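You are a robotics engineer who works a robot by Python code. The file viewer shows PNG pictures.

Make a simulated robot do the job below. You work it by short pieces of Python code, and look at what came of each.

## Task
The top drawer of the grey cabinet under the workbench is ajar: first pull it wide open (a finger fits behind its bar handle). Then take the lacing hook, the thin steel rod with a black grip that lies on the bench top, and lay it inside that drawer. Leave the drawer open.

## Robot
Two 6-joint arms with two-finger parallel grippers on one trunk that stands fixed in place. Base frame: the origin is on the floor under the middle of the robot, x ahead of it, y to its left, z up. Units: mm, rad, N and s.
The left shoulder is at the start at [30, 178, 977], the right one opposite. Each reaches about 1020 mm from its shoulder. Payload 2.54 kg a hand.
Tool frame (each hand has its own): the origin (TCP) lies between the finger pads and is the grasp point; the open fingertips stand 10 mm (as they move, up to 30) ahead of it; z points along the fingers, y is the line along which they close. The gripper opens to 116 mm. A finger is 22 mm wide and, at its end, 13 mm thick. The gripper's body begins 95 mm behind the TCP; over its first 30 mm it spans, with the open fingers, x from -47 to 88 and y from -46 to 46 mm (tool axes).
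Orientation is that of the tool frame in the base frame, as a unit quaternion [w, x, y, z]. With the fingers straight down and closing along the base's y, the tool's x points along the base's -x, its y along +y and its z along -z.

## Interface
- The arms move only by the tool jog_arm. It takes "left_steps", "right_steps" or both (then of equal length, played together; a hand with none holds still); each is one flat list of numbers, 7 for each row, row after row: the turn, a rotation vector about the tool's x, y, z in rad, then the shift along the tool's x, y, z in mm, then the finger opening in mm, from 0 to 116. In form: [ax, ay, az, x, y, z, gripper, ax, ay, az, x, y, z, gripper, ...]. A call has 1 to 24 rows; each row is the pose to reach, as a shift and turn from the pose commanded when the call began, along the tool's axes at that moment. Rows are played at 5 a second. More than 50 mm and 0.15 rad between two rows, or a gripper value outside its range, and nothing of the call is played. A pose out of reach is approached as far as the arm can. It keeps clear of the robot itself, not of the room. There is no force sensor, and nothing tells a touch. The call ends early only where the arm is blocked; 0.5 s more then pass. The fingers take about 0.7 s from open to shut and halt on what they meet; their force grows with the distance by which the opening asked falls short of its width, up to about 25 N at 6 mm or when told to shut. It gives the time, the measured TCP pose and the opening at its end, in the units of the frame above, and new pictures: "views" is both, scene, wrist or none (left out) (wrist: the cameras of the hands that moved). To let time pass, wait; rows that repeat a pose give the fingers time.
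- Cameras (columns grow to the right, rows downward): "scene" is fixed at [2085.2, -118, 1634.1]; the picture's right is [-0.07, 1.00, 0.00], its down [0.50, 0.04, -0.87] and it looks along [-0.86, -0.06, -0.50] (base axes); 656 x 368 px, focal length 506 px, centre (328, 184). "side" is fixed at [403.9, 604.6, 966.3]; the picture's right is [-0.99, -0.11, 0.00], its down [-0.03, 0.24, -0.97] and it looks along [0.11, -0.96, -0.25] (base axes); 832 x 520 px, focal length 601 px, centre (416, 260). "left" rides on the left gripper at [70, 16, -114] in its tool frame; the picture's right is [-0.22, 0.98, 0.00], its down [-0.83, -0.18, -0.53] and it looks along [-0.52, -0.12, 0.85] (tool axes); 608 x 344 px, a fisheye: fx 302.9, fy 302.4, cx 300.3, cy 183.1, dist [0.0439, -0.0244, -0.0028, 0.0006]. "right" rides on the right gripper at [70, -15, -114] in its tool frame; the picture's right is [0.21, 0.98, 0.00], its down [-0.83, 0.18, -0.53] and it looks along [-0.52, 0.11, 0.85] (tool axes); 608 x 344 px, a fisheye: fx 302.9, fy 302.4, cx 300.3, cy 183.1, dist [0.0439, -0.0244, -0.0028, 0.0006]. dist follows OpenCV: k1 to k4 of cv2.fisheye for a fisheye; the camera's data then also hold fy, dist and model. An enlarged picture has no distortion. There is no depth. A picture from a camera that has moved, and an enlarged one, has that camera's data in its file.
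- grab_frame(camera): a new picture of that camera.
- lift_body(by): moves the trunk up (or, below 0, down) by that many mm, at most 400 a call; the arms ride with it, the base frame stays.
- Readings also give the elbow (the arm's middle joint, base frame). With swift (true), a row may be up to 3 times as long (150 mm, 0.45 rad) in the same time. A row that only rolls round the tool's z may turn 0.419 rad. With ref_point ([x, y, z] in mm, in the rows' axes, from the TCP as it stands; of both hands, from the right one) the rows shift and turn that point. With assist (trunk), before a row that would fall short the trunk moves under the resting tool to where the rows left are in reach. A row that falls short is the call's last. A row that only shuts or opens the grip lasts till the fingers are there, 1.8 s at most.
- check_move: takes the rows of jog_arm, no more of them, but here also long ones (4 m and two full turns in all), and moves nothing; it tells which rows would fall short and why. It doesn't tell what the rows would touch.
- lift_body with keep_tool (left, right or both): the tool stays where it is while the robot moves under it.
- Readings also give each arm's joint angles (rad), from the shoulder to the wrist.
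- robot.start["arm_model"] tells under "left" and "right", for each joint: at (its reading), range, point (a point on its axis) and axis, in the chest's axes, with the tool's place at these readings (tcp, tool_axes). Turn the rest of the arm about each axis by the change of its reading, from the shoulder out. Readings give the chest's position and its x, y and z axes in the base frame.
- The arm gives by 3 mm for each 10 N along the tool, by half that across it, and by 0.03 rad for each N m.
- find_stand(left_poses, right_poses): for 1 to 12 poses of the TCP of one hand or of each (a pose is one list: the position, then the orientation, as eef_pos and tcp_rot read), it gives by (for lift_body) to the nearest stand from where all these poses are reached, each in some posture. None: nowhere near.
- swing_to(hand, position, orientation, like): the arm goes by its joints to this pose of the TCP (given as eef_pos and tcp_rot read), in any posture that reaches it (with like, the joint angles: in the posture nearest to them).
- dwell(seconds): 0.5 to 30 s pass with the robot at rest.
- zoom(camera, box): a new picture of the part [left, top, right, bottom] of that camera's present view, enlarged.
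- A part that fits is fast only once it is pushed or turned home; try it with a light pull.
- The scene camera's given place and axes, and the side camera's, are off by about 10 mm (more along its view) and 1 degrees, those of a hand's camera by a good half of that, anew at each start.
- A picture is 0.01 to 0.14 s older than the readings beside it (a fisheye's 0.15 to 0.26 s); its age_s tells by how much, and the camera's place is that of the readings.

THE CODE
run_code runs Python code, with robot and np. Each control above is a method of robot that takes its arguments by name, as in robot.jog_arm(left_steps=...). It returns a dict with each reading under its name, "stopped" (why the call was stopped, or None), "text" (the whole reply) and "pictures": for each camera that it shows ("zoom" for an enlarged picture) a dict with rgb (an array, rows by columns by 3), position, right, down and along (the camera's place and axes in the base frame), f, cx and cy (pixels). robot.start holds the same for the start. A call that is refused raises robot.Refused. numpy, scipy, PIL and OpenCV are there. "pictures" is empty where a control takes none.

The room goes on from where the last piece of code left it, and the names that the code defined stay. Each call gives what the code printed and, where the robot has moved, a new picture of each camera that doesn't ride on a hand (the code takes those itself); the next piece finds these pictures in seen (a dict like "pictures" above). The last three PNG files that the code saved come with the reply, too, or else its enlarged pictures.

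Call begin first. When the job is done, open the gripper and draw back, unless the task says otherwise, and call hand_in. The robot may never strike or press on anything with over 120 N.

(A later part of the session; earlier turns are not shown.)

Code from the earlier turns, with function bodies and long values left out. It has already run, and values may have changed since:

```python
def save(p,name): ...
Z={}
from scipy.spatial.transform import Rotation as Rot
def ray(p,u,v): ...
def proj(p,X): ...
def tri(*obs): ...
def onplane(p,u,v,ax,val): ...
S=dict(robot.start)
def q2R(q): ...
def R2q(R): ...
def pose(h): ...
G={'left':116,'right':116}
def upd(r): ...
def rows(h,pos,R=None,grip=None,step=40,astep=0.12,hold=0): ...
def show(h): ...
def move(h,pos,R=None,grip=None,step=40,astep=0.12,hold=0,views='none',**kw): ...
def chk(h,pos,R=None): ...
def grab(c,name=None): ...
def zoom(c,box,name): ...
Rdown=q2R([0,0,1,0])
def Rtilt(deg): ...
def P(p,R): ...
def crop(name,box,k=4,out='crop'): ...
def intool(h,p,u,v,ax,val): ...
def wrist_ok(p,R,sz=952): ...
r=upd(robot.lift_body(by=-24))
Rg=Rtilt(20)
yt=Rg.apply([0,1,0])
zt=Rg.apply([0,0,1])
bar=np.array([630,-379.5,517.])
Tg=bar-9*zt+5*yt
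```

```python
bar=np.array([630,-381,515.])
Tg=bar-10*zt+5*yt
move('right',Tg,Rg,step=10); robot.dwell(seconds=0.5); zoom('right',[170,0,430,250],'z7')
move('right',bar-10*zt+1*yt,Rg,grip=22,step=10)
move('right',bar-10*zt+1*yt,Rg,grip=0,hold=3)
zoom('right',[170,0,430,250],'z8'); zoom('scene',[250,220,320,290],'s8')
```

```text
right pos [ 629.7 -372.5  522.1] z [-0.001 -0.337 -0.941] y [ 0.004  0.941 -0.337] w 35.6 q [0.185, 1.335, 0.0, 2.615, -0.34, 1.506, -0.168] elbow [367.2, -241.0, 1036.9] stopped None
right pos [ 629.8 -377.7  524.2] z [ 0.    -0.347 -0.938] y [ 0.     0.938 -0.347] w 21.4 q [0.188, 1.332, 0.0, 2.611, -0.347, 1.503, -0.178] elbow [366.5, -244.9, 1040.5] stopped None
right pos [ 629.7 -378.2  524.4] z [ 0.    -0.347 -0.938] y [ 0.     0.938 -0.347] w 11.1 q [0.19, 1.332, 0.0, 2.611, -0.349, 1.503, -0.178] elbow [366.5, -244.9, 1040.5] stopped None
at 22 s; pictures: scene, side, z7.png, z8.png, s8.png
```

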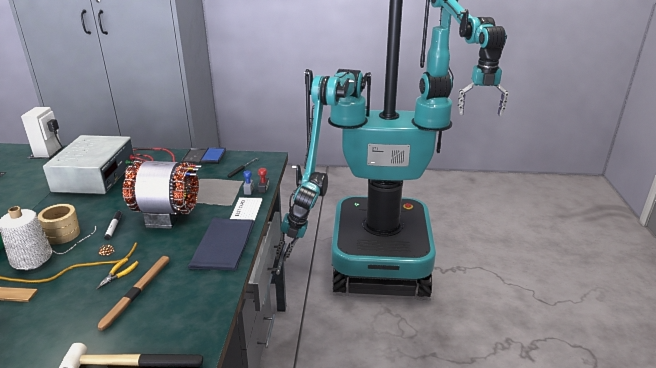

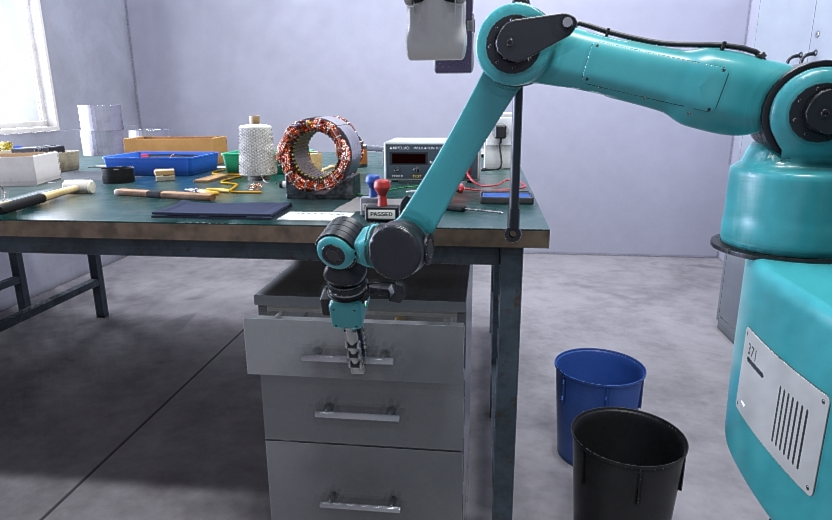

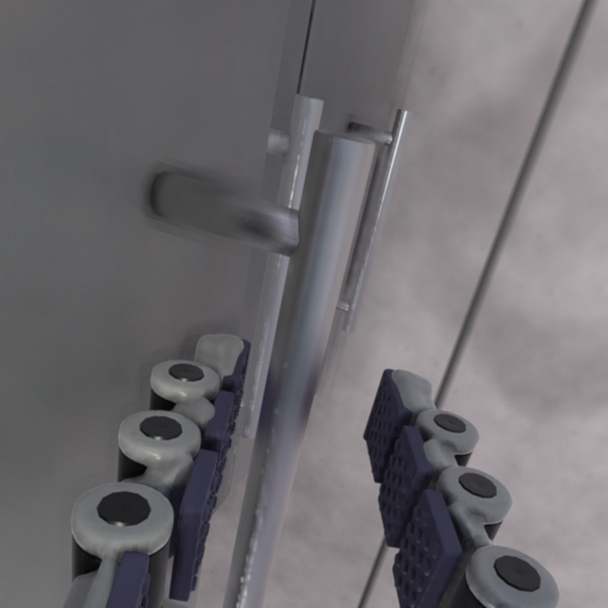

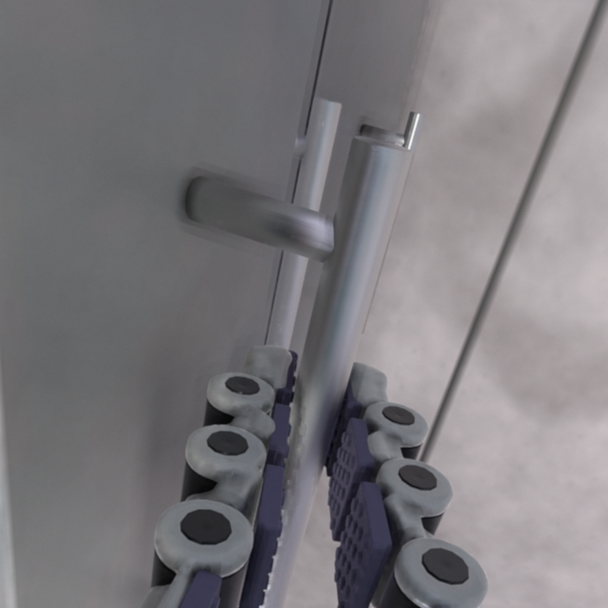

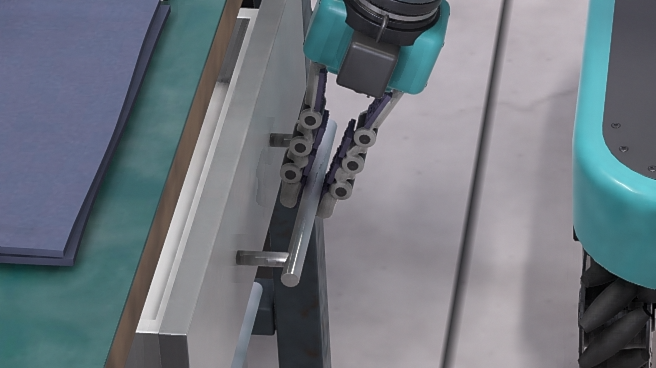

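```python
def rel(h,d,step=10,grip=None,hold=0):
    p0,R0=pose(h); move(h,p0+np.array(d,float),R0,grip,step=step,hold=hold); print('  moved',pose(h)[0]-p0,'asked',d)
rel('right',[0,30,0],step=6)
if abs(S['right_width']-11)<2.5:
    rel('right',[0,60,0],step=10)
zoom('right',[170,0,430,250],'z9'); grab('right','r9')
```

```text
right pos [ 630.1 -348.6  524.9] z [ 0.    -0.344 -0.939] y [ 0.     0.939 -0.344] w 11.1 q [0.143, 1.325, 0.0, 2.627, -0.349, 1.518, -0.134] elbow [367.1, -225.5, 1042.5] stopped None
  moved [ 0.4 29.6  0.5] asked [0, 30, 0]
right pos [ 630.8 -288.2  524.1] z [ 0.    -0.343 -0.939] y [ 0.     0.939 -0.343] w 11.1 q [0.044, 1.316, 0.0, 2.642, -0.351, 1.553, -0.04] elbow [371.5, -191.8, 1047.1] stopped None
  moved [ 0.7 60.4 -0.8] asked [0, 60, 0]
at 25 s; pictures: scene, side, z9.png, r9.png
```

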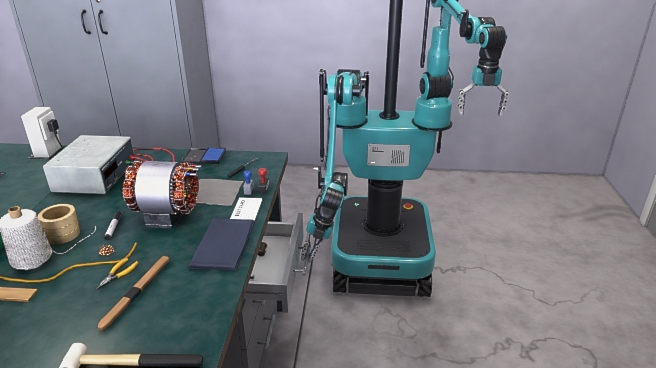

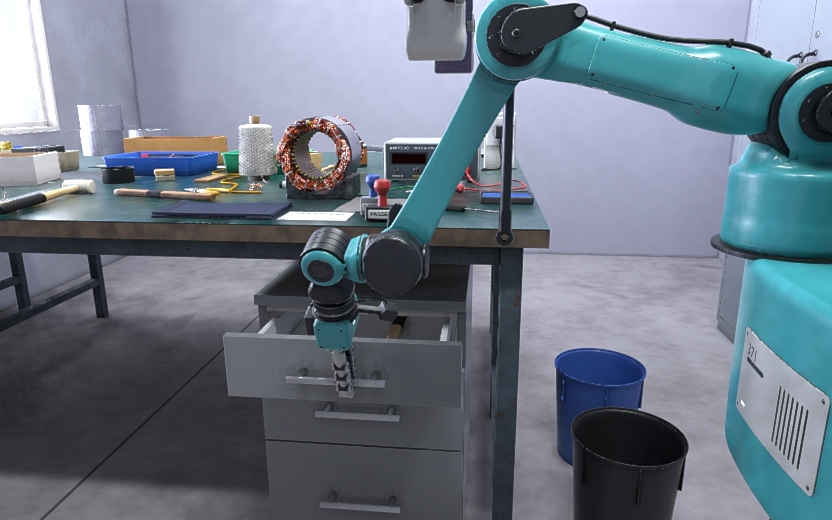

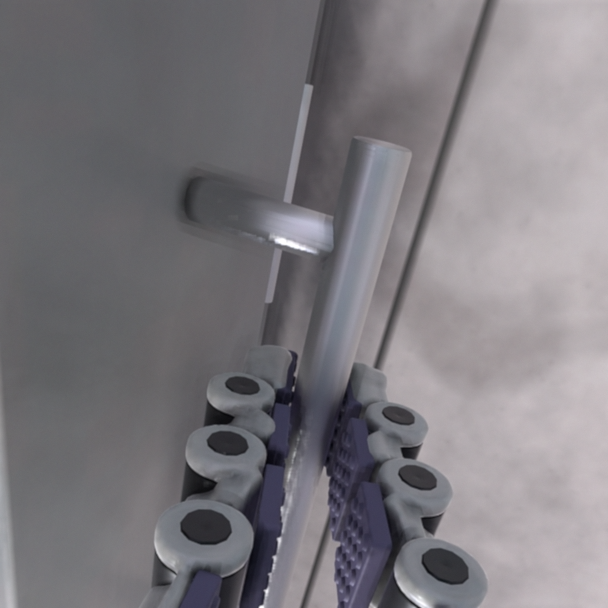

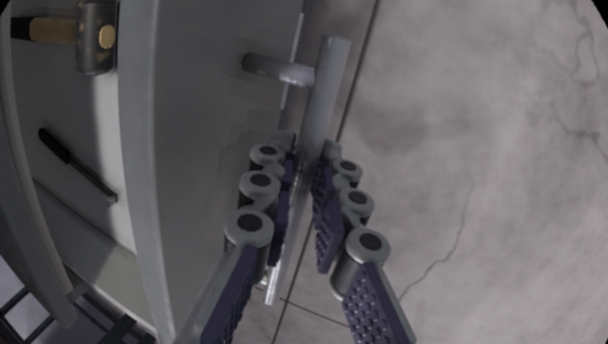

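```python
def pull(n,d=10):
    pstart,Rs=pose('right'); tot=0
    for i in range(n):
        dl=Rs.inv().apply([0,d,0])
        rw=[0,0,0]+list(map(float,dl/2))+[0]+[0,0,0]+list(map(float,dl))+[0]
        r=upd(robot.jog_arm(right_steps=rw,views='none')); tot+=d
        p,R=pose('right'); lag=pstart[1]+tot-p[1]; ang=(R*Rs.inv()).as_rotvec()
        print(p,'lag %.1f'%lag,ang,S['right_width'],S['right_joint angles'][1],r['stopped'])
        if lag>3 or abs(S['right_width']-11.1)>1.5 or r['stopped'] or np.linalg.norm(ang)>0.025: print('STOP'); break
pull(15)
grab('right','r10')
```

```text
[ 628.8 -280.1  525.1] lag 1.9 [0. 0. 0.] 11.1 1.316 None
[ 630.  -268.2  525.5] lag 0.0 [0. 0. 0.] 11.1 1.316 None
[ 630.6 -258.3  524.8] lag 0.1 [0. 0. 0.] 11.1 1.316 None
[ 630.7 -247.8  524. ] lag -0.4 [0. 0. 0.] 11.1 1.316 None
[ 629.6 -237.   524.8] lag -1.2 [ 0.     0.002 -0.   ] 11.1 1.318 None
[ 631.4 -227.9  524.6] lag -0.3 [ 0.     0.002 -0.   ] 11.1 1.318 None
[ 629.7 -216.9  524.2] lag -1.3 [ 0.     0.002 -0.   ] 11.1 1.318 None
[ 630.6 -209.1  523.7] lag 0.9 [ 0.     0.002 -0.   ] 11.1 1.319 None
[ 631.  -199.   525.6] lag 0.8 [ 0.     0.002 -0.   ] 11.1 1.321 None
[ 630.7 -187.9  525.4] lag -0.3 [ 0.     0.002 -0.   ] 11.1 1.323 None
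[ 629.1 -176.9  524.3] lag -1.3 [ 0.     0.002 -0.   ] 11.1 1.325 None
[ 629.9 -167.3  524.2] lag -0.9 [ 0.     0.002 -0.   ] 11.1 1.326 None
[ 630.2 -158.4  524.8] lag 0.2 [ 0.     0.002 -0.   ] 11.1 1.33 None
[ 630.7 -147.6  524.9] lag -0.6 [ 0.     0.002 -0.   ] 11.1 1.332 None
[ 630.1 -139.   525.4] lag 0.8 [ 0.     0.002 -0.   ] 11.1 1.335 None
at 37 s; pictures: scene, side, r10.png
```

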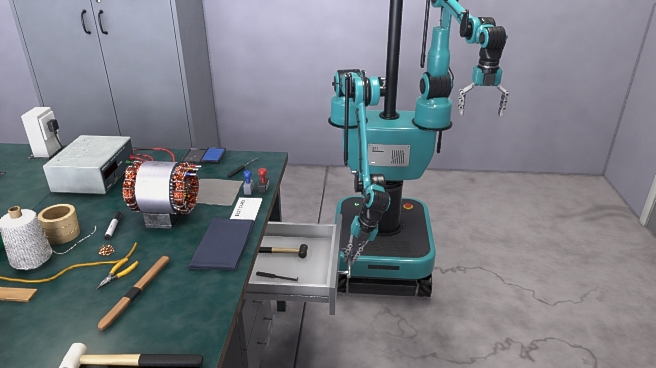

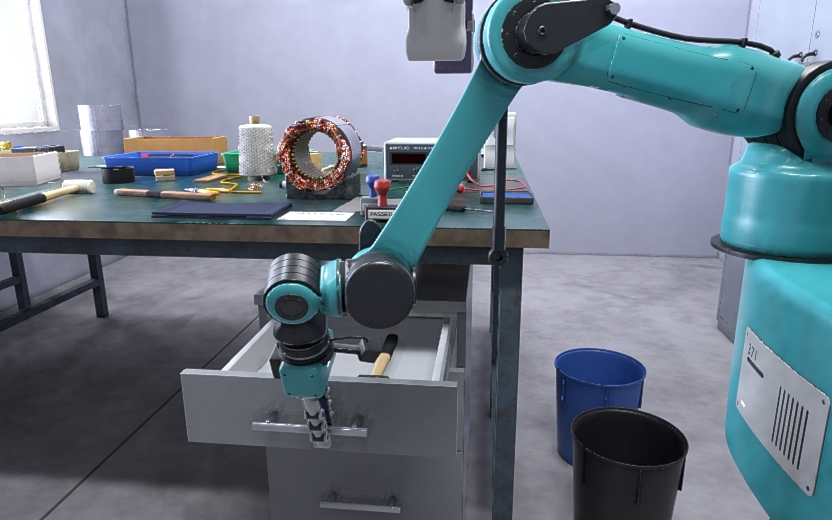

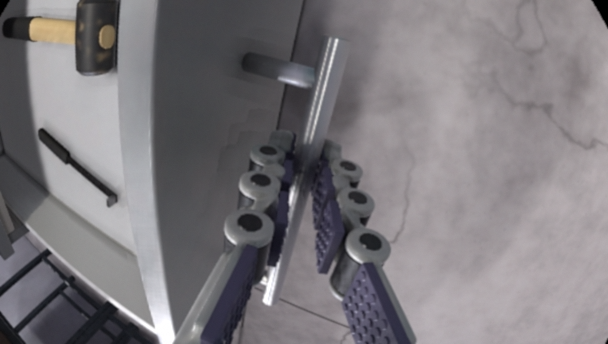

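```python
pull(12,8)
grab('right','r11')
```

```text
[ 630.4 -128.7  524.8] lag -2.3 [0. 0. 0.] 11.1 1.337 None
[ 629.8 -121.   524.5] lag -2.0 [0. 0. 0.] 11.1 1.34 None
[ 628.7 -113.9  524.8] lag -1.1 [0. 0. 0.] 11.1 1.344 None
[ 630.1 -106.   525.3] lag -1.0 [0. 0. 0.] 11.1 1.347 None
[630.2 -97.6 523.8] lag -1.4 [0. 0. 0.] 11.1 1.351 None
[630.6 -89.8 524. ] lag -1.2 [0. 0. 0.] 11.1 1.354 None
[631.  -84.  525.4] lag 1.0 [0. 0. 0.] 11.1 1.358 None
[629.4 -74.9 524.4] lag -0.1 [0. 0. 0.] 11.1 1.361 None
[629.6 -65.3 524.4] lag -1.7 [0. 0. 0.] 11.1 1.365 None
[630.1 -58.3 523.7] lag -0.7 [0. 0. 0.] 11.1 1.37 None
[629.1 -50.9 525.5] lag -0.1 [-0.     0.002 -0.   ] 11.1 1.374 None
[629.6 -41.6 524.6] lag -1.4 [-0.     0.002 -0.002] 11.1 1.381 None
at 47 s; pictures: scene, side, r11.png
```

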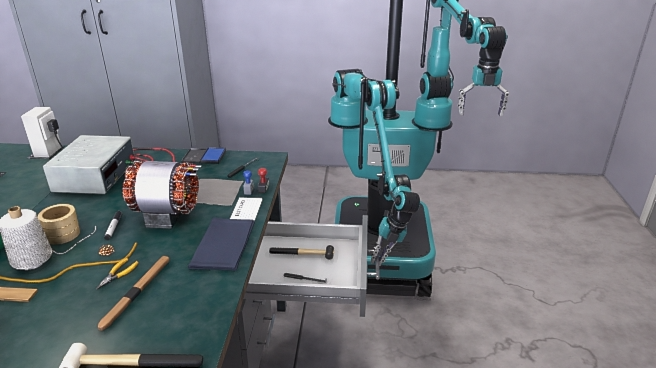

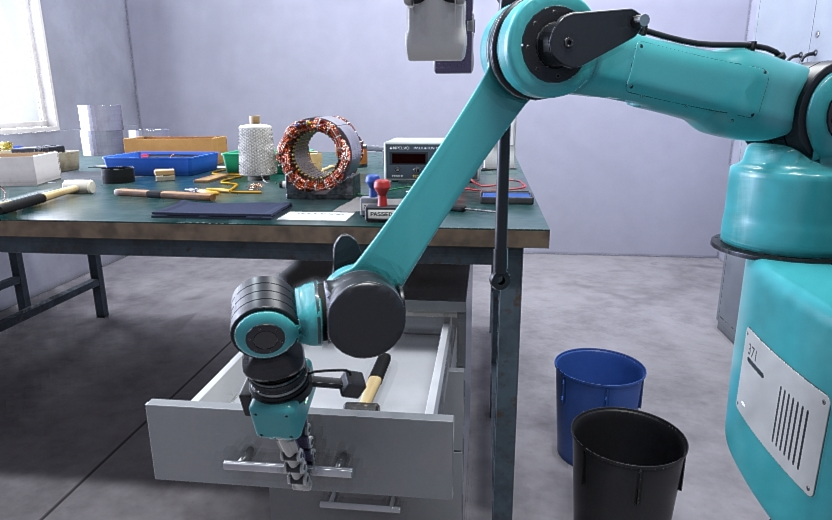

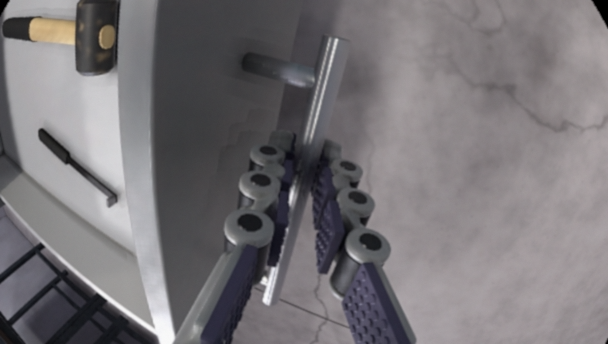

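```python
pull(8,5)
grab('right','r12'); zoom('scene',[220,190,440,330],'s12')
```

```text
[630.2 -36.4 525.4] lag -0.2 [0.    0.    0.002] 11.1 1.384 None
[628.9 -31.5 523.8] lag -0.1 [0.    0.    0.002] 11.1 1.386 None
[630.2 -26.2 524.8] lag -0.4 [0. 0. 0.] 11.1 1.389 None
[630.1 -22.3 524.4] lag 0.7 [0. 0. 0.] 11.1 1.393 None
[631.3 -16.4 525. ] lag -0.2 [0. 0. 0.] 11.1 1.396 None
[630.3 -12.  524. ] lag 0.4 [0. 0. 0.] 11.1 1.401 None
[630.9  -7.  523.9] lag 0.4 [0. 0. 0.] 11.1 1.405 None
[630.7  -2.  524.7] lag 0.4 [0. 0. 0.] 11.1 1.408 None
at 53 s; pictures: scene, side, r12.png, s12.png
```

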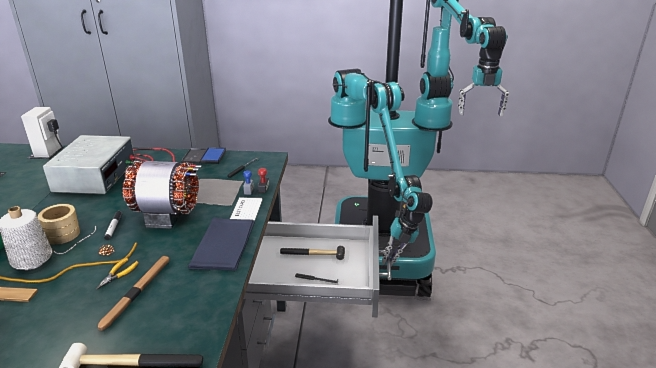

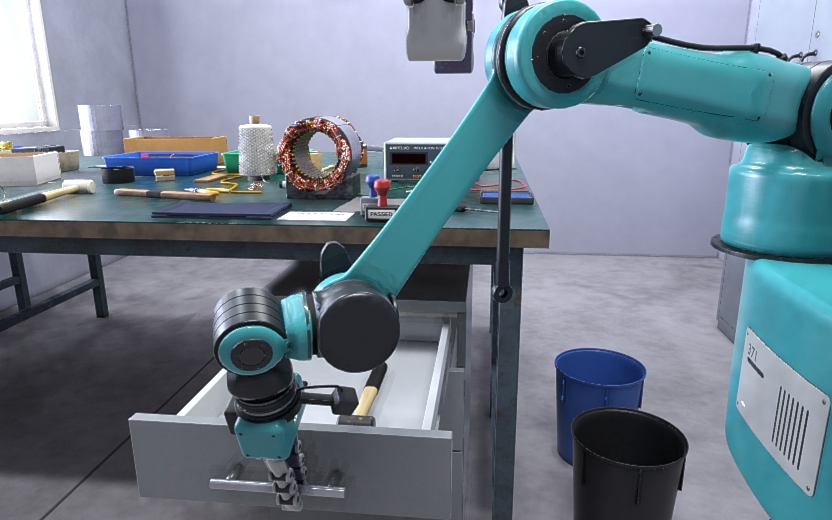

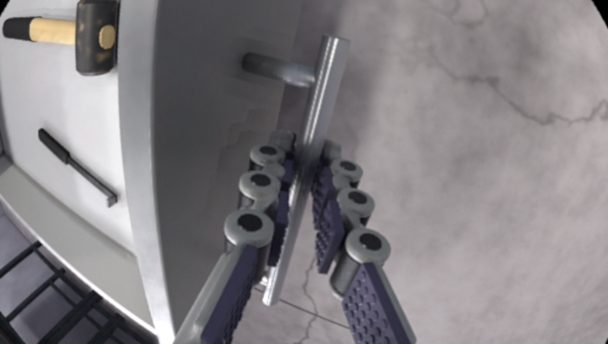

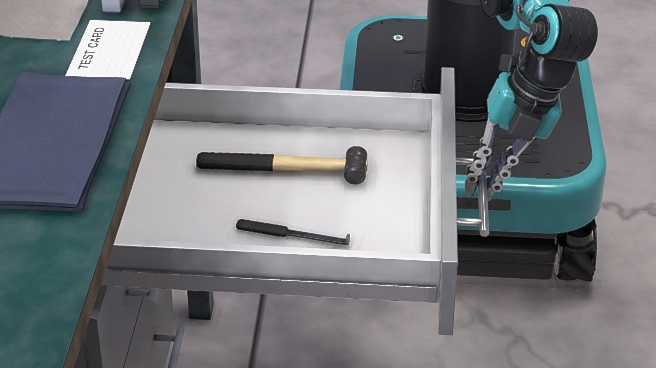

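```python
zoom('side',[360,270,520,400],'sb'); grab('left','l1')
```

```text
at 53 s; pictures: sb.png, l1.png
```

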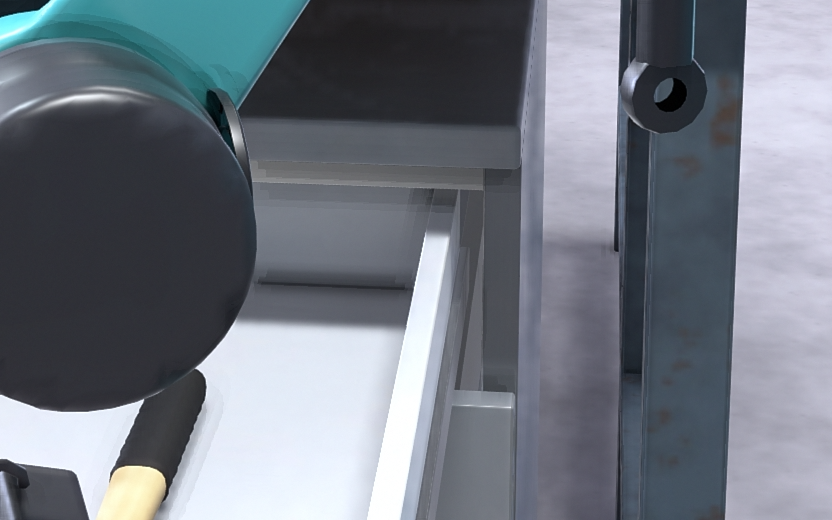

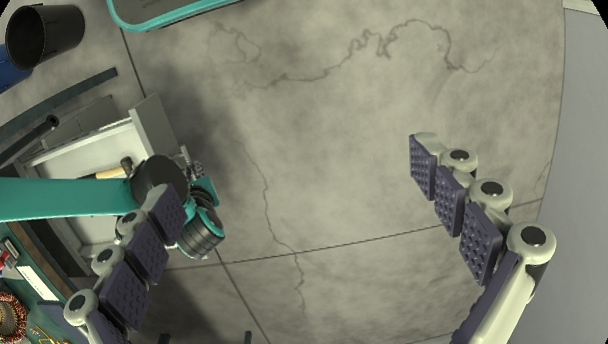

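```python
for z in (460,470,480,490): print(z,onplane(Z['sb'],400,288,2,z))
print('cab front', onplane(Z['sb'],500,170,1,-497))
print(tri((Z['s12'],356,165),(Z['r12'],98,37)), tri((Z['s12'],238,224),(Z['r12'],43,133)),tri((Z['s12'],349,240),(Z['r12'],113,198)))
```

```text
460 [ 500.114 -646.398  460.   ]
470 [ 498.214 -621.689  470.   ]
480 [ 496.314 -596.98   480.   ]
490 [ 494.413 -572.272  490.   ]
cab front [ 440.82  -497.     583.385]
(array([ 599.234, -182.305,  488.134]), [7.7, 7.7]) (array([ 725.837, -332.026,  478.539]), [6.7, 6.7]) (array([ 752.921, -184.759,  482.407]), [7.1, 7.1])
at 53 s; pictures: none, as the robot has not moved
```

```python
pull(12,4)
grab('right','r13')
```

```text
[630.8   2.3 524. ] lag -0.3 [0. 0. 0.] 11.1 1.412 None
[630.3   5.7 524.6] lag 0.3 [0. 0. 0.] 11.1 1.415 None
[629.8  10.2 524.2] lag -0.2 [0. 0. 0.] 11.1 1.419 None
[629.5  14.3 524.4] lag -0.3 [0. 0. 0.] 11.1 1.422 None
[630.5  15.9 525. ] lag 2.1 [0. 0. 0.] 11.1 1.426 None
[630.5  15.9 524.9] lag 6.1 [-0.004  0.002 -0.   ] 11.1 1.428 None
STOP
at 58 s; pictures: scene, side, r13.png
```

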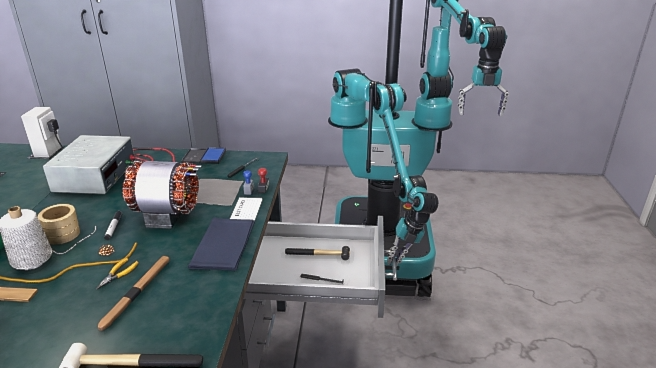

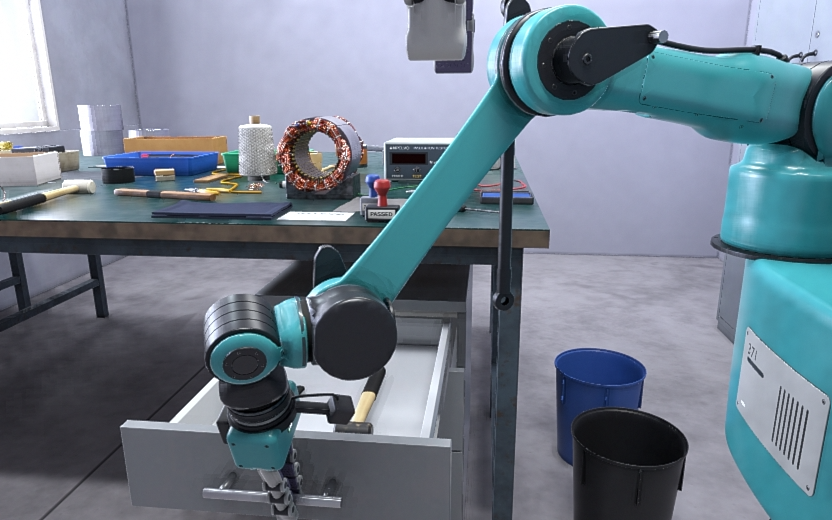

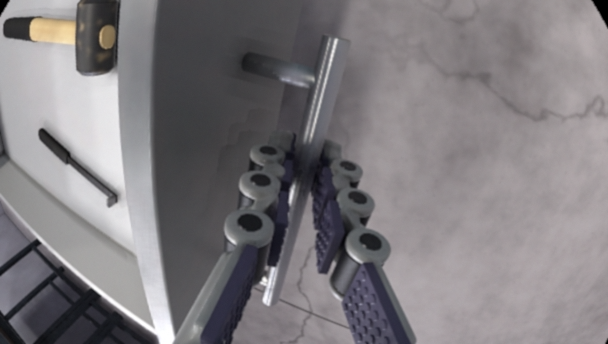

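```python
p0,R0=pose('right')
d=R0.inv().apply([0,-7,0])
r=upd(robot.jog_arm(right_steps=[0,0,0,*map(float,d),0]+[0,0,0,*map(float,d),24]*3,views='none')); G['right']=24; show('right')
p0,R0=pose('right')
move('right',p0-70*zt,Rg,step=12)
zoom('right',[170,0,430,250],'z14')
move('right',[600,40,760],Rtilt(10),step=30)
grab('right','r14')
```

```text
right pos [629.8  16.7 523.8] z [ 0.002 -0.339 -0.941] y [ 0.     0.941 -0.339] w 23.6 q [-0.435, 1.422, 0.0, 2.443, -0.318, 1.712, 0.414] elbow [346.0, -30.0, 1005.9] stopped None
right pos [629.7  41.5 589.2] z [ 0.002 -0.339 -0.941] y [ 0.     0.941 -0.339] w 23.6 q [-0.468, 1.286, 0.0, 2.36, -0.312, 1.723, 0.445] elbow [333.0, -25.0, 1052.3] stopped None
right pos [600.1  41.1 760.8] z [-0.002 -0.179 -0.984] y [-0.002  0.984 -0.179] w 23.6 q [-0.431, 0.829, 0.0, 2.19, -0.162, 1.648, 0.424] elbow [266.4, -65.5, 1196.5] stopped None
at 62 s; pictures: scene, side, z14.png, r14.png
```

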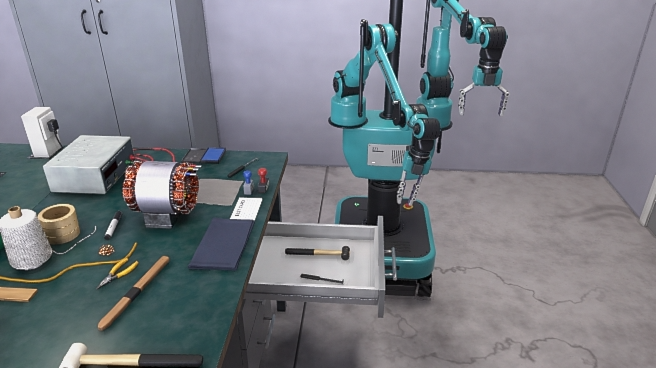

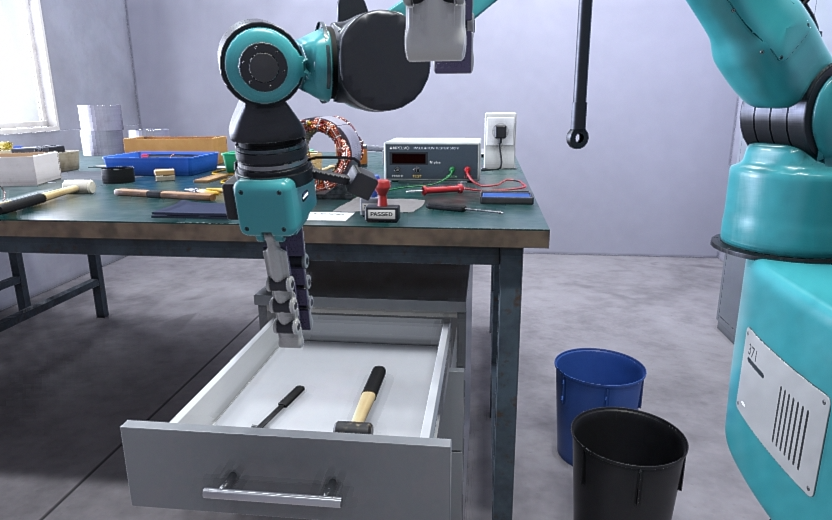

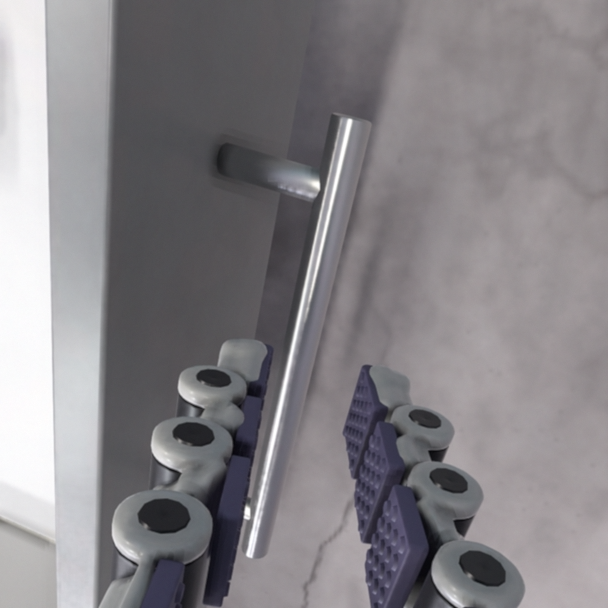

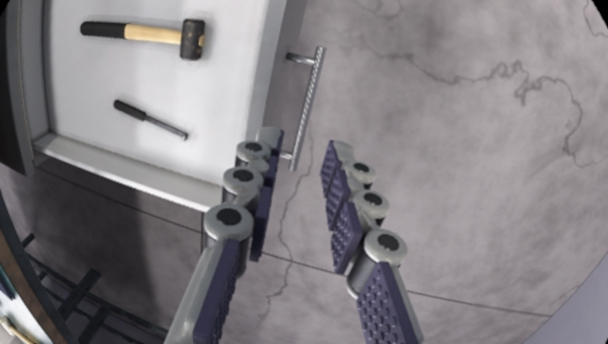

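```python
move('right',[520,-100,720],Rdown,grip=90); robot.dwell(seconds=0.5); grab('right','r15')
move('right',[540,-260,720],Rdown,grip=90); robot.dwell(seconds=0.5); grab('right','r16')
```

```text
right pos [ 518.7 -101.5  720.3] z [ 0.     0.002 -1.   ] y [0.004 1.    0.002] w 90.3 q [-0.155, 0.641, 0.0, 2.55, 0.003, 1.567, 0.155] elbow [240.8, -151.9, 1240.5] stopped None
right pos [ 541.8 -259.   720.2] z [-0.004  0.004 -1.   ] y [0.002 1.    0.004] w 90.3 q [0.161, 0.677, 0.0, 2.506, 0.003, 1.571, -0.159] elbow [246.5, -216.6, 1234.5] stopped None
at 66 s; pictures: scene, side, r15.png, r16.png
```

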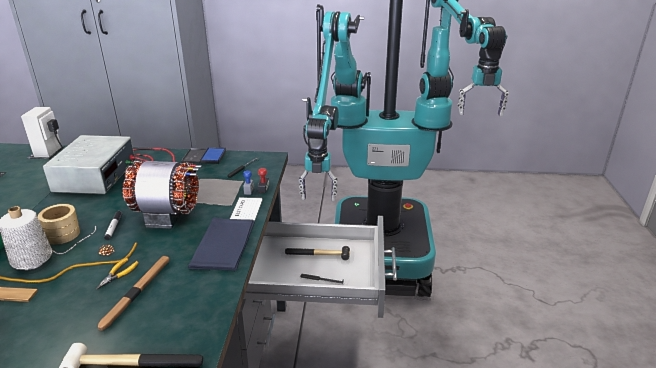

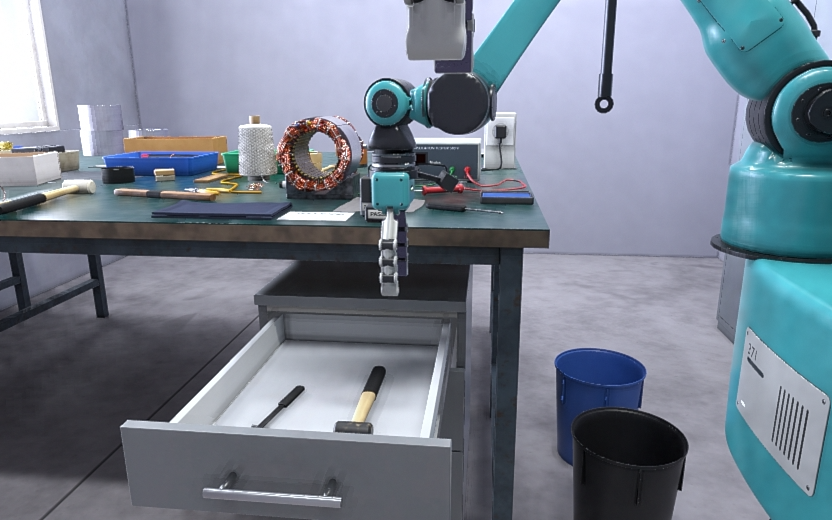

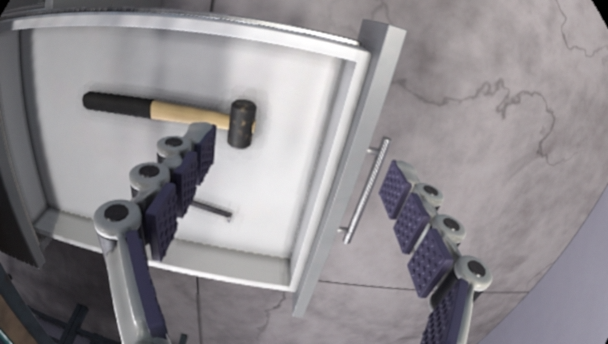

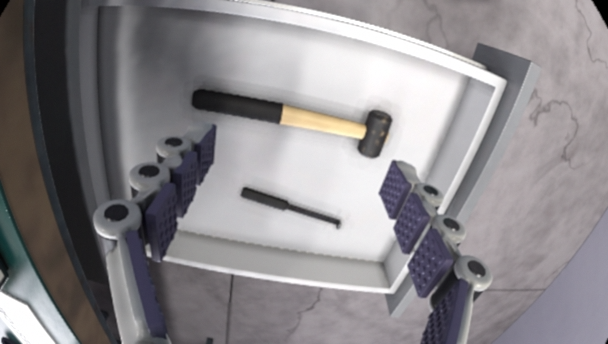

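```python
A,B,C=Z['r14'],Z['r15'],Z['r16']
print('mallet end',tri((A,81,28),(B,83,100),(C,193,98)))
print('mallet joint',tri((A,126,31),(B,152,109),(C,282,114)))
print('mallet head',tri((A,193,39),(B,241,124),(C,374,134)))
print('tool tip',tri((A,187,136),(B,231,215),(C,340,223)))
print('tool end',tri((A,114,104),(C,242,192)))
print('near front top inner corner',tri((B,356,62),(C,495,87)))
print('near front floor corner',tri((B,338,58),(C,467,78)))
print('front top near corner',tri((B,406,30),(C,540,66)))
print('far front top inner',tri((B,290,287),(C,390,288)))
move('right',[500,-260,920],Rdown,grip=70)
move('right',[400,-490,920],Rdown); robot.dwell(seconds=0.5); grab('right','r17')
```

```text
mallet end (array([ 588.113, -377.042,  504.016]), [1.1, 1.2, 0.9])
mallet joint (array([ 587.392, -270.515,  506.224]), [1.5, 1.7, 0.7])
mallet head (array([ 588.631, -157.389,  502.113]), [0.2, 0.3, 0.2])
tool tip (array([ 735.997, -157.233,  494.676]), [1.0, 1.5, 0.5])
tool end (array([ 712.855, -304.546,  495.342]), [0.9, 0.9])
near front top inner corner (array([483.536, -55.087, 546.982]), [0.7, 0.7])
near front floor corner (array([489.09 , -65.788, 501.963]), [1.1, 1.1])
front top near corner (array([440.516, -25.949, 572.028]), [1.2, 1.2])
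far front top inner (array([816.955, -52.049, 541.482]), [0.4, 0.4])
right pos [ 499.  -257.7  918.3] z [ 0.006 -0.006 -1.   ] y [ 0.004  1.    -0.006] w 70.3 q [0.168, 0.211, 0.0, 1.995, -0.005, 1.562, -0.166] elbow [103.5, -189.6, 1300.6] stopped None
right pos [ 402.1 -491.4  921.9] z [ 0.    -0.002 -1.   ] y [-0.008  1.    -0.002] w 70.3 q [0.702, 0.241, 0.0, 1.979, -0.002, 1.569, -0.71] elbow [93.4, -231.8, 1298.8] stopped None
at 71 s; pictures: scene, side, r17.png
```

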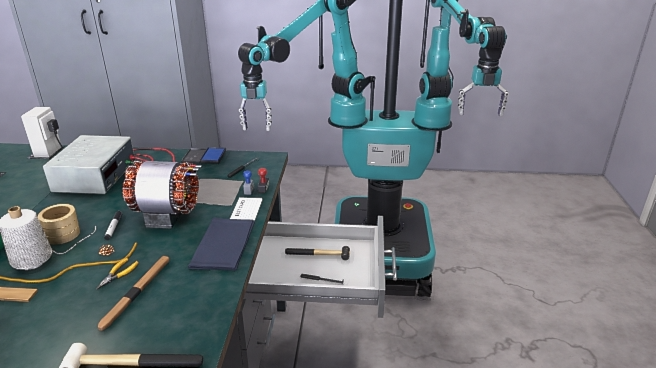

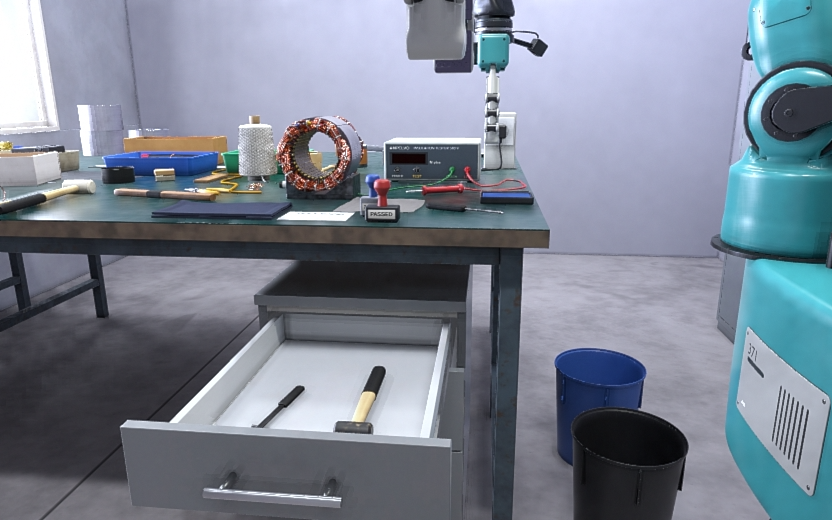

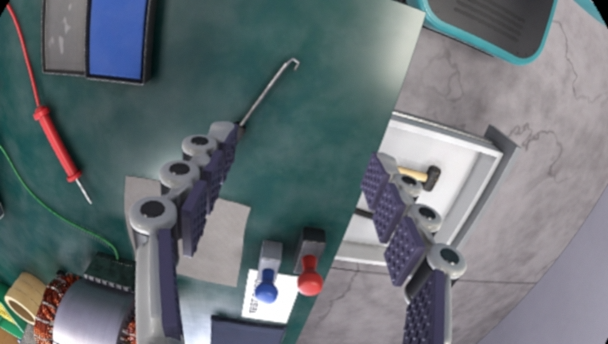

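```python
def Ryaw(deg): return Rot.from_euler('z',deg,degrees=True)*Rdown
move('right',[440,-530,900],Ryaw(-29.5),grip=60); robot.dwell(seconds=0.5); grab('right','r18'); zoom('right',[180,20,420,260],'z18')
move('right',[487,-556,860],Ryaw(-29.5)); robot.dwell(seconds=0.5); grab('right','r19'); zoom('right',[180,0,420,240],'z19')
```

```text
right pos [ 439.1 -530.8  900.9] z [ 0.  0. -1.] y [0.491 0.871 0.   ] w 60.3 q [0.714, 0.407, 0.0, 1.991, 0.0, 1.569, -0.199] elbow [136.5, -268.3, 1283.8] stopped None
right pos [ 486.1 -554.6  860.6] z [ 0.  0. -1.] y [0.491 0.871 0.   ] w 60.3 q [0.691, 0.588, 0.0, 2.023, 0.0, 1.569, -0.178] elbow [179.1, -305.3, 1251.5] stopped None
at 75 s; pictures: scene, side, z18.png, r19.png, z19.png
```

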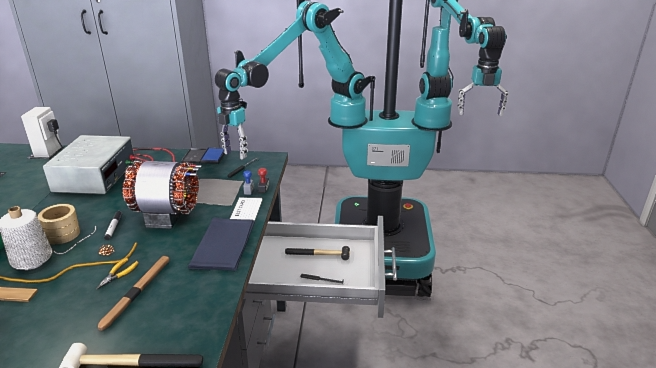

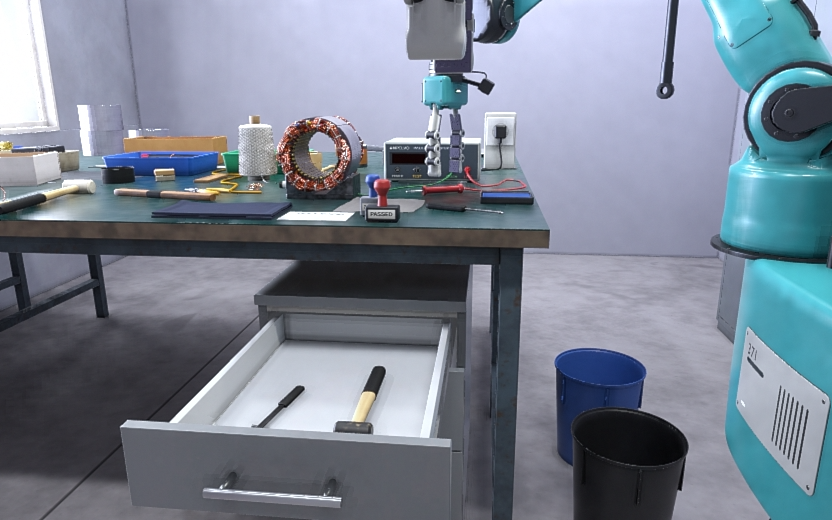

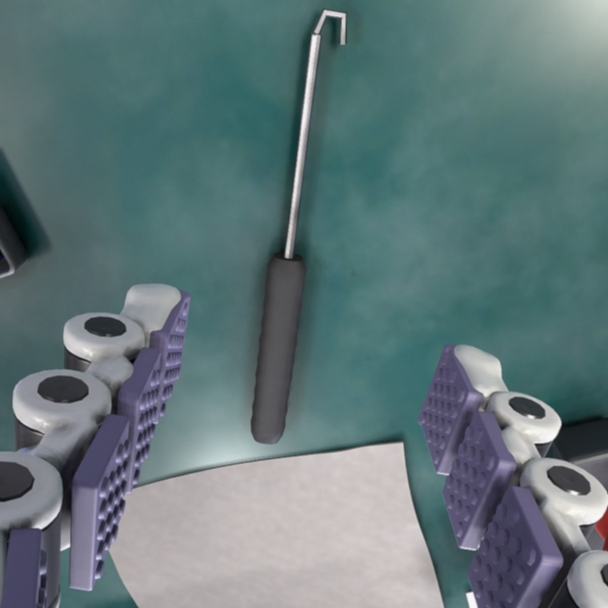

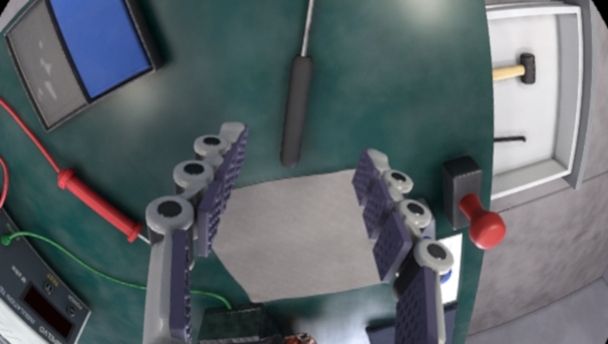

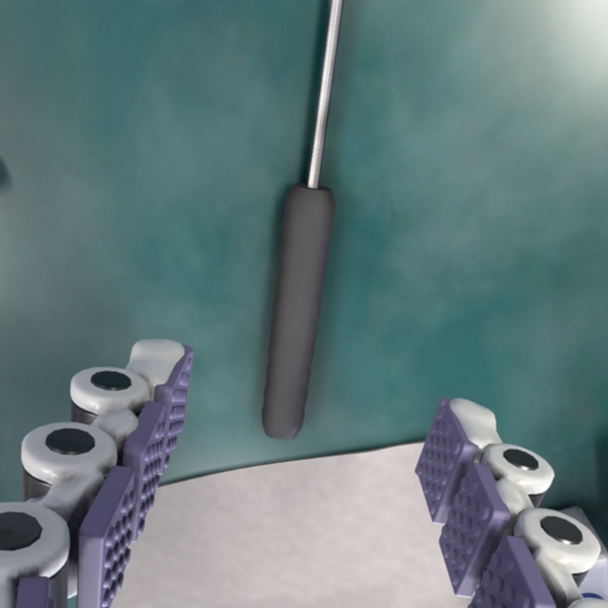

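```python
J,e=tri((Z['z18'],289,257),(Z['z19'],313,187),(Z['r17'],241,126),(Z['right'],184,111)); print('joint',J,e)
print(tri((Z['z18'],289,257),(Z['z19'],313,187)))
E,e=tri((Z['z18'],266,438),(Z['z19'],281,432)); print('end',E,e)
print('tip',tri((Z['z18'],335,13),(Z['r17'],296,60),(Z['right'],217,63)))
print('paper corner',tri((Z['z18'],403,443),(Z['r17'],250,207),(Z['right'],198,169)))
print('paper corner2',tri((Z['r19'],386,284),(Z['r17'],237,287),(Z['right'],195,238)))
print('bench corner',tri((Z['r17'],424,13),(Z['right'],305,19)))
for z in (765,770,775): print(z,onplane(Z['z19'],313,187,2,z),onplane(Z['z19'],281,432,2,z),onplane(Z['z18'],289,257,2,z),onplane(Z['z18'],266,438,2,z))
print('width',np.linalg.norm(onplane(Z['z19'],278,270,2,772)-onplane(Z['z19'],325,275,2,772)))
```

```text
joint [ 447.165 -540.458  768.982] [0.8, 0.4, 0.4, 0.9]
(array([ 448.329, -540.856,  762.797]), [0.1, 0.1])
end [ 525.449 -576.433  763.592] [0.1, 0.1]
tip (array([ 375.619, -502.165,  760.989]), [0.5, 0.6, 0.6])
paper corner (array([ 547.255, -517.971,  759.323]), [1.9, 1.0, 1.9])
paper corner2 (array([ 692.282, -519.79 ,  766.252]), [3.1, 1.2, 2.2])
bench corner (array([ 299.377, -399.545,  752.791]), [2.0, 2.0])
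765 [ 447.974 -540.867  765.   ] [ 524.778 -576.085  765.   ] [ 447.694 -540.514  765.   ] [ 524.537 -576.131  765.   ]
770 [ 447.265 -540.715  770.   ] [ 522.235 -575.092  770.   ] [ 446.154 -539.916  770.   ] [ 521.462 -574.821  770.   ]
775 [ 446.557 -540.563  775.   ] [ 519.693 -574.099  775.   ] [ 444.615 -539.318  775.   ] [ 518.386 -573.51   775.   ]
width 14.695003039343979
at 75 s; pictures: none, as the robot has not moved
```

```python
Rh=Ryaw(-25.5); yh=Rh.apply([0,1,0]); xh=Rh.apply([1,0,0])
c=np.array([410,-522,845.])
move('right',c+45*yh,Rh,grip=40); robot.dwell(seconds=0.5); zoom('right',[130,20,370,260],'z20')
move('right',c-45*yh,Rh); robot.dwell(seconds=0.5); zoom('right',[240,20,480,260],'z21')
```

```text
right pos [ 431.2 -482.8  843.7] z [ 0.002 -0.002 -1.   ] y [ 0.435  0.901 -0.002] w 40.5 q [0.649, 0.393, 0.0, 2.196, -0.002, 1.566, -0.201] elbow [136.9, -258.9, 1280.5] stopped None
right pos [ 390.5 -560.1  844.8] z [-0.001  0.004 -1.   ] y [0.427 0.904 0.003] w 40.5 q [0.822, 0.449, 0.0, 2.164, 0.005, 1.573, -0.38] elbow [133.2, -289.9, 1274.3] stopped None
at 78 s; pictures: scene, side, z20.png, z21.png
```

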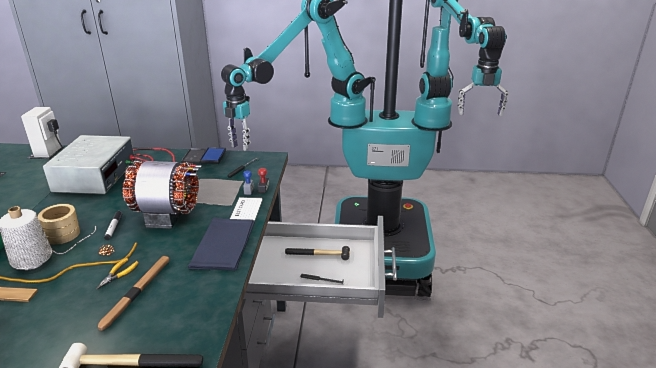

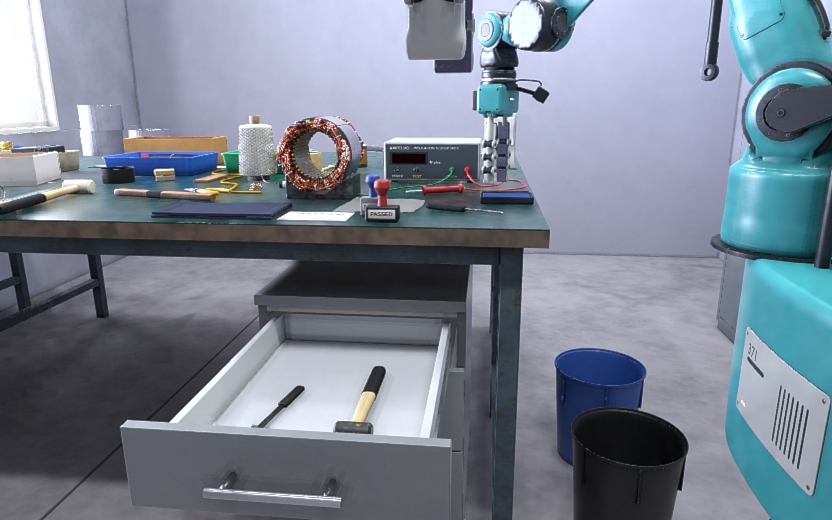

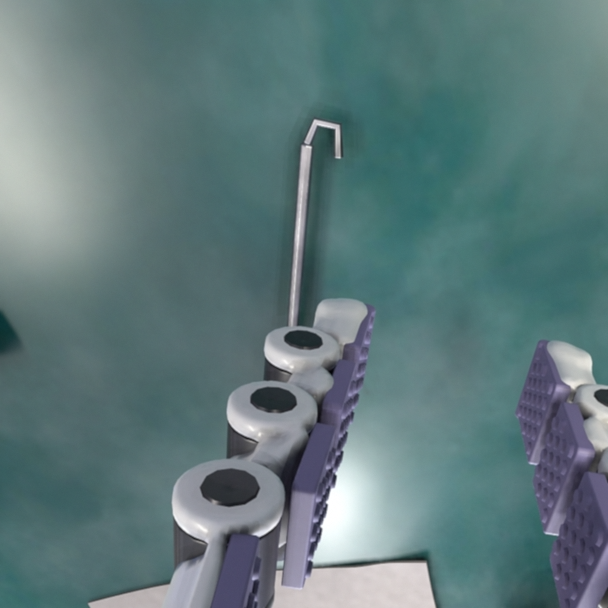

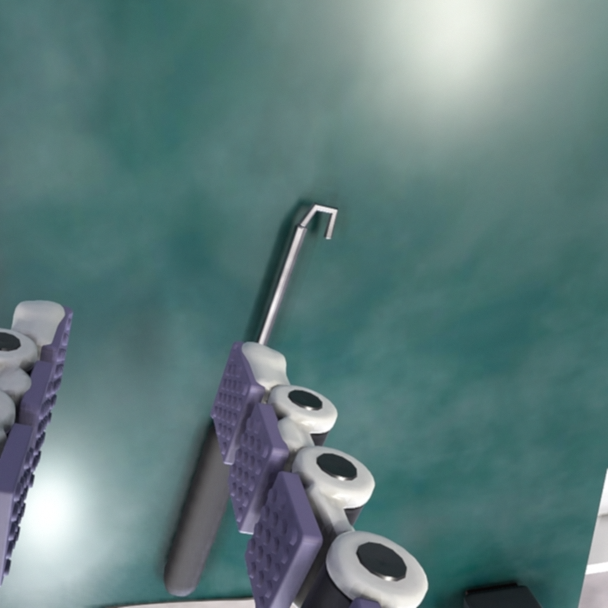

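```python
print('rod end',tri((Z['z20'],306,146),(Z['z21'],301,227)),tri((Z['z20'],306,146),(Z['z21'],301,227),(Z['z18'],316,35)))
print('barb',tri((Z['z20'],338,157),(Z['z21'],328,238)),tri((Z['z20'],338,157),(Z['z21'],328,238),(Z['z18'],343,44)))
print('paper',tri((Z['z20'],426,561),(Z['z18'],403,443)))
print('end',tri((Z['z18'],266,438),(Z['z19'],281,432),(Z['z21'],179,588)))
gp=np.array([447.8,-540.6])*0.62+np.array([524.7,-576.1])*0.38
print(gp,np.degrees(np.arctan2(-576.1+540.6,524.7-447.8)))
move('right',[gp[0],gp[1],850],Rh,grip=40)
move('right',[gp[0],gp[1],812],Rh,step=15); robot.dwell(seconds=0.5); zoom('right',[180,0,420,240],'z22'); zoom('side',[390,140,530,230],'sd22')
```

```text
rod end (array([ 381.083, -510.247,  764.133]), [0.4, 0.4]) (array([ 380.445, -509.954,  765.414]), [0.8, 0.4, 0.9])
barb (array([ 386.094, -502.387,  764.332]), [0.2, 0.2]) (array([ 385.453, -502.168,  765.56 ]), [0.6, 0.4, 0.9])
paper (array([ 547.32 , -517.438,  762.248]), [0.1, 0.1])
end (array([ 524.73 , -576.158,  764.913]), [0.1, 0.1, 0.1])
[ 477.022 -554.09 ] -24.779865214612666
right pos [ 475.4 -556.1  849.2] z [-0.005  0.003 -1.   ] y [0.433 0.901 0.001] w 40.5 q [0.703, 0.585, 0.0, 2.058, 0.0, 1.574, -0.255] elbow [178.6, -303.3, 1247.5] stopped None
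right pos [ 477.7 -554.1  812.5] z [ 0.001 -0.004 -1.   ] y [ 0.427  0.904 -0.003] w 40.5 q [0.698, 0.634, 0.0, 2.157, -0.002, 1.562, -0.257] elbow [187.3, -310.1, 1241.1] stopped None
at 82 s; pictures: scene, side, z22.png, sd22.png
```

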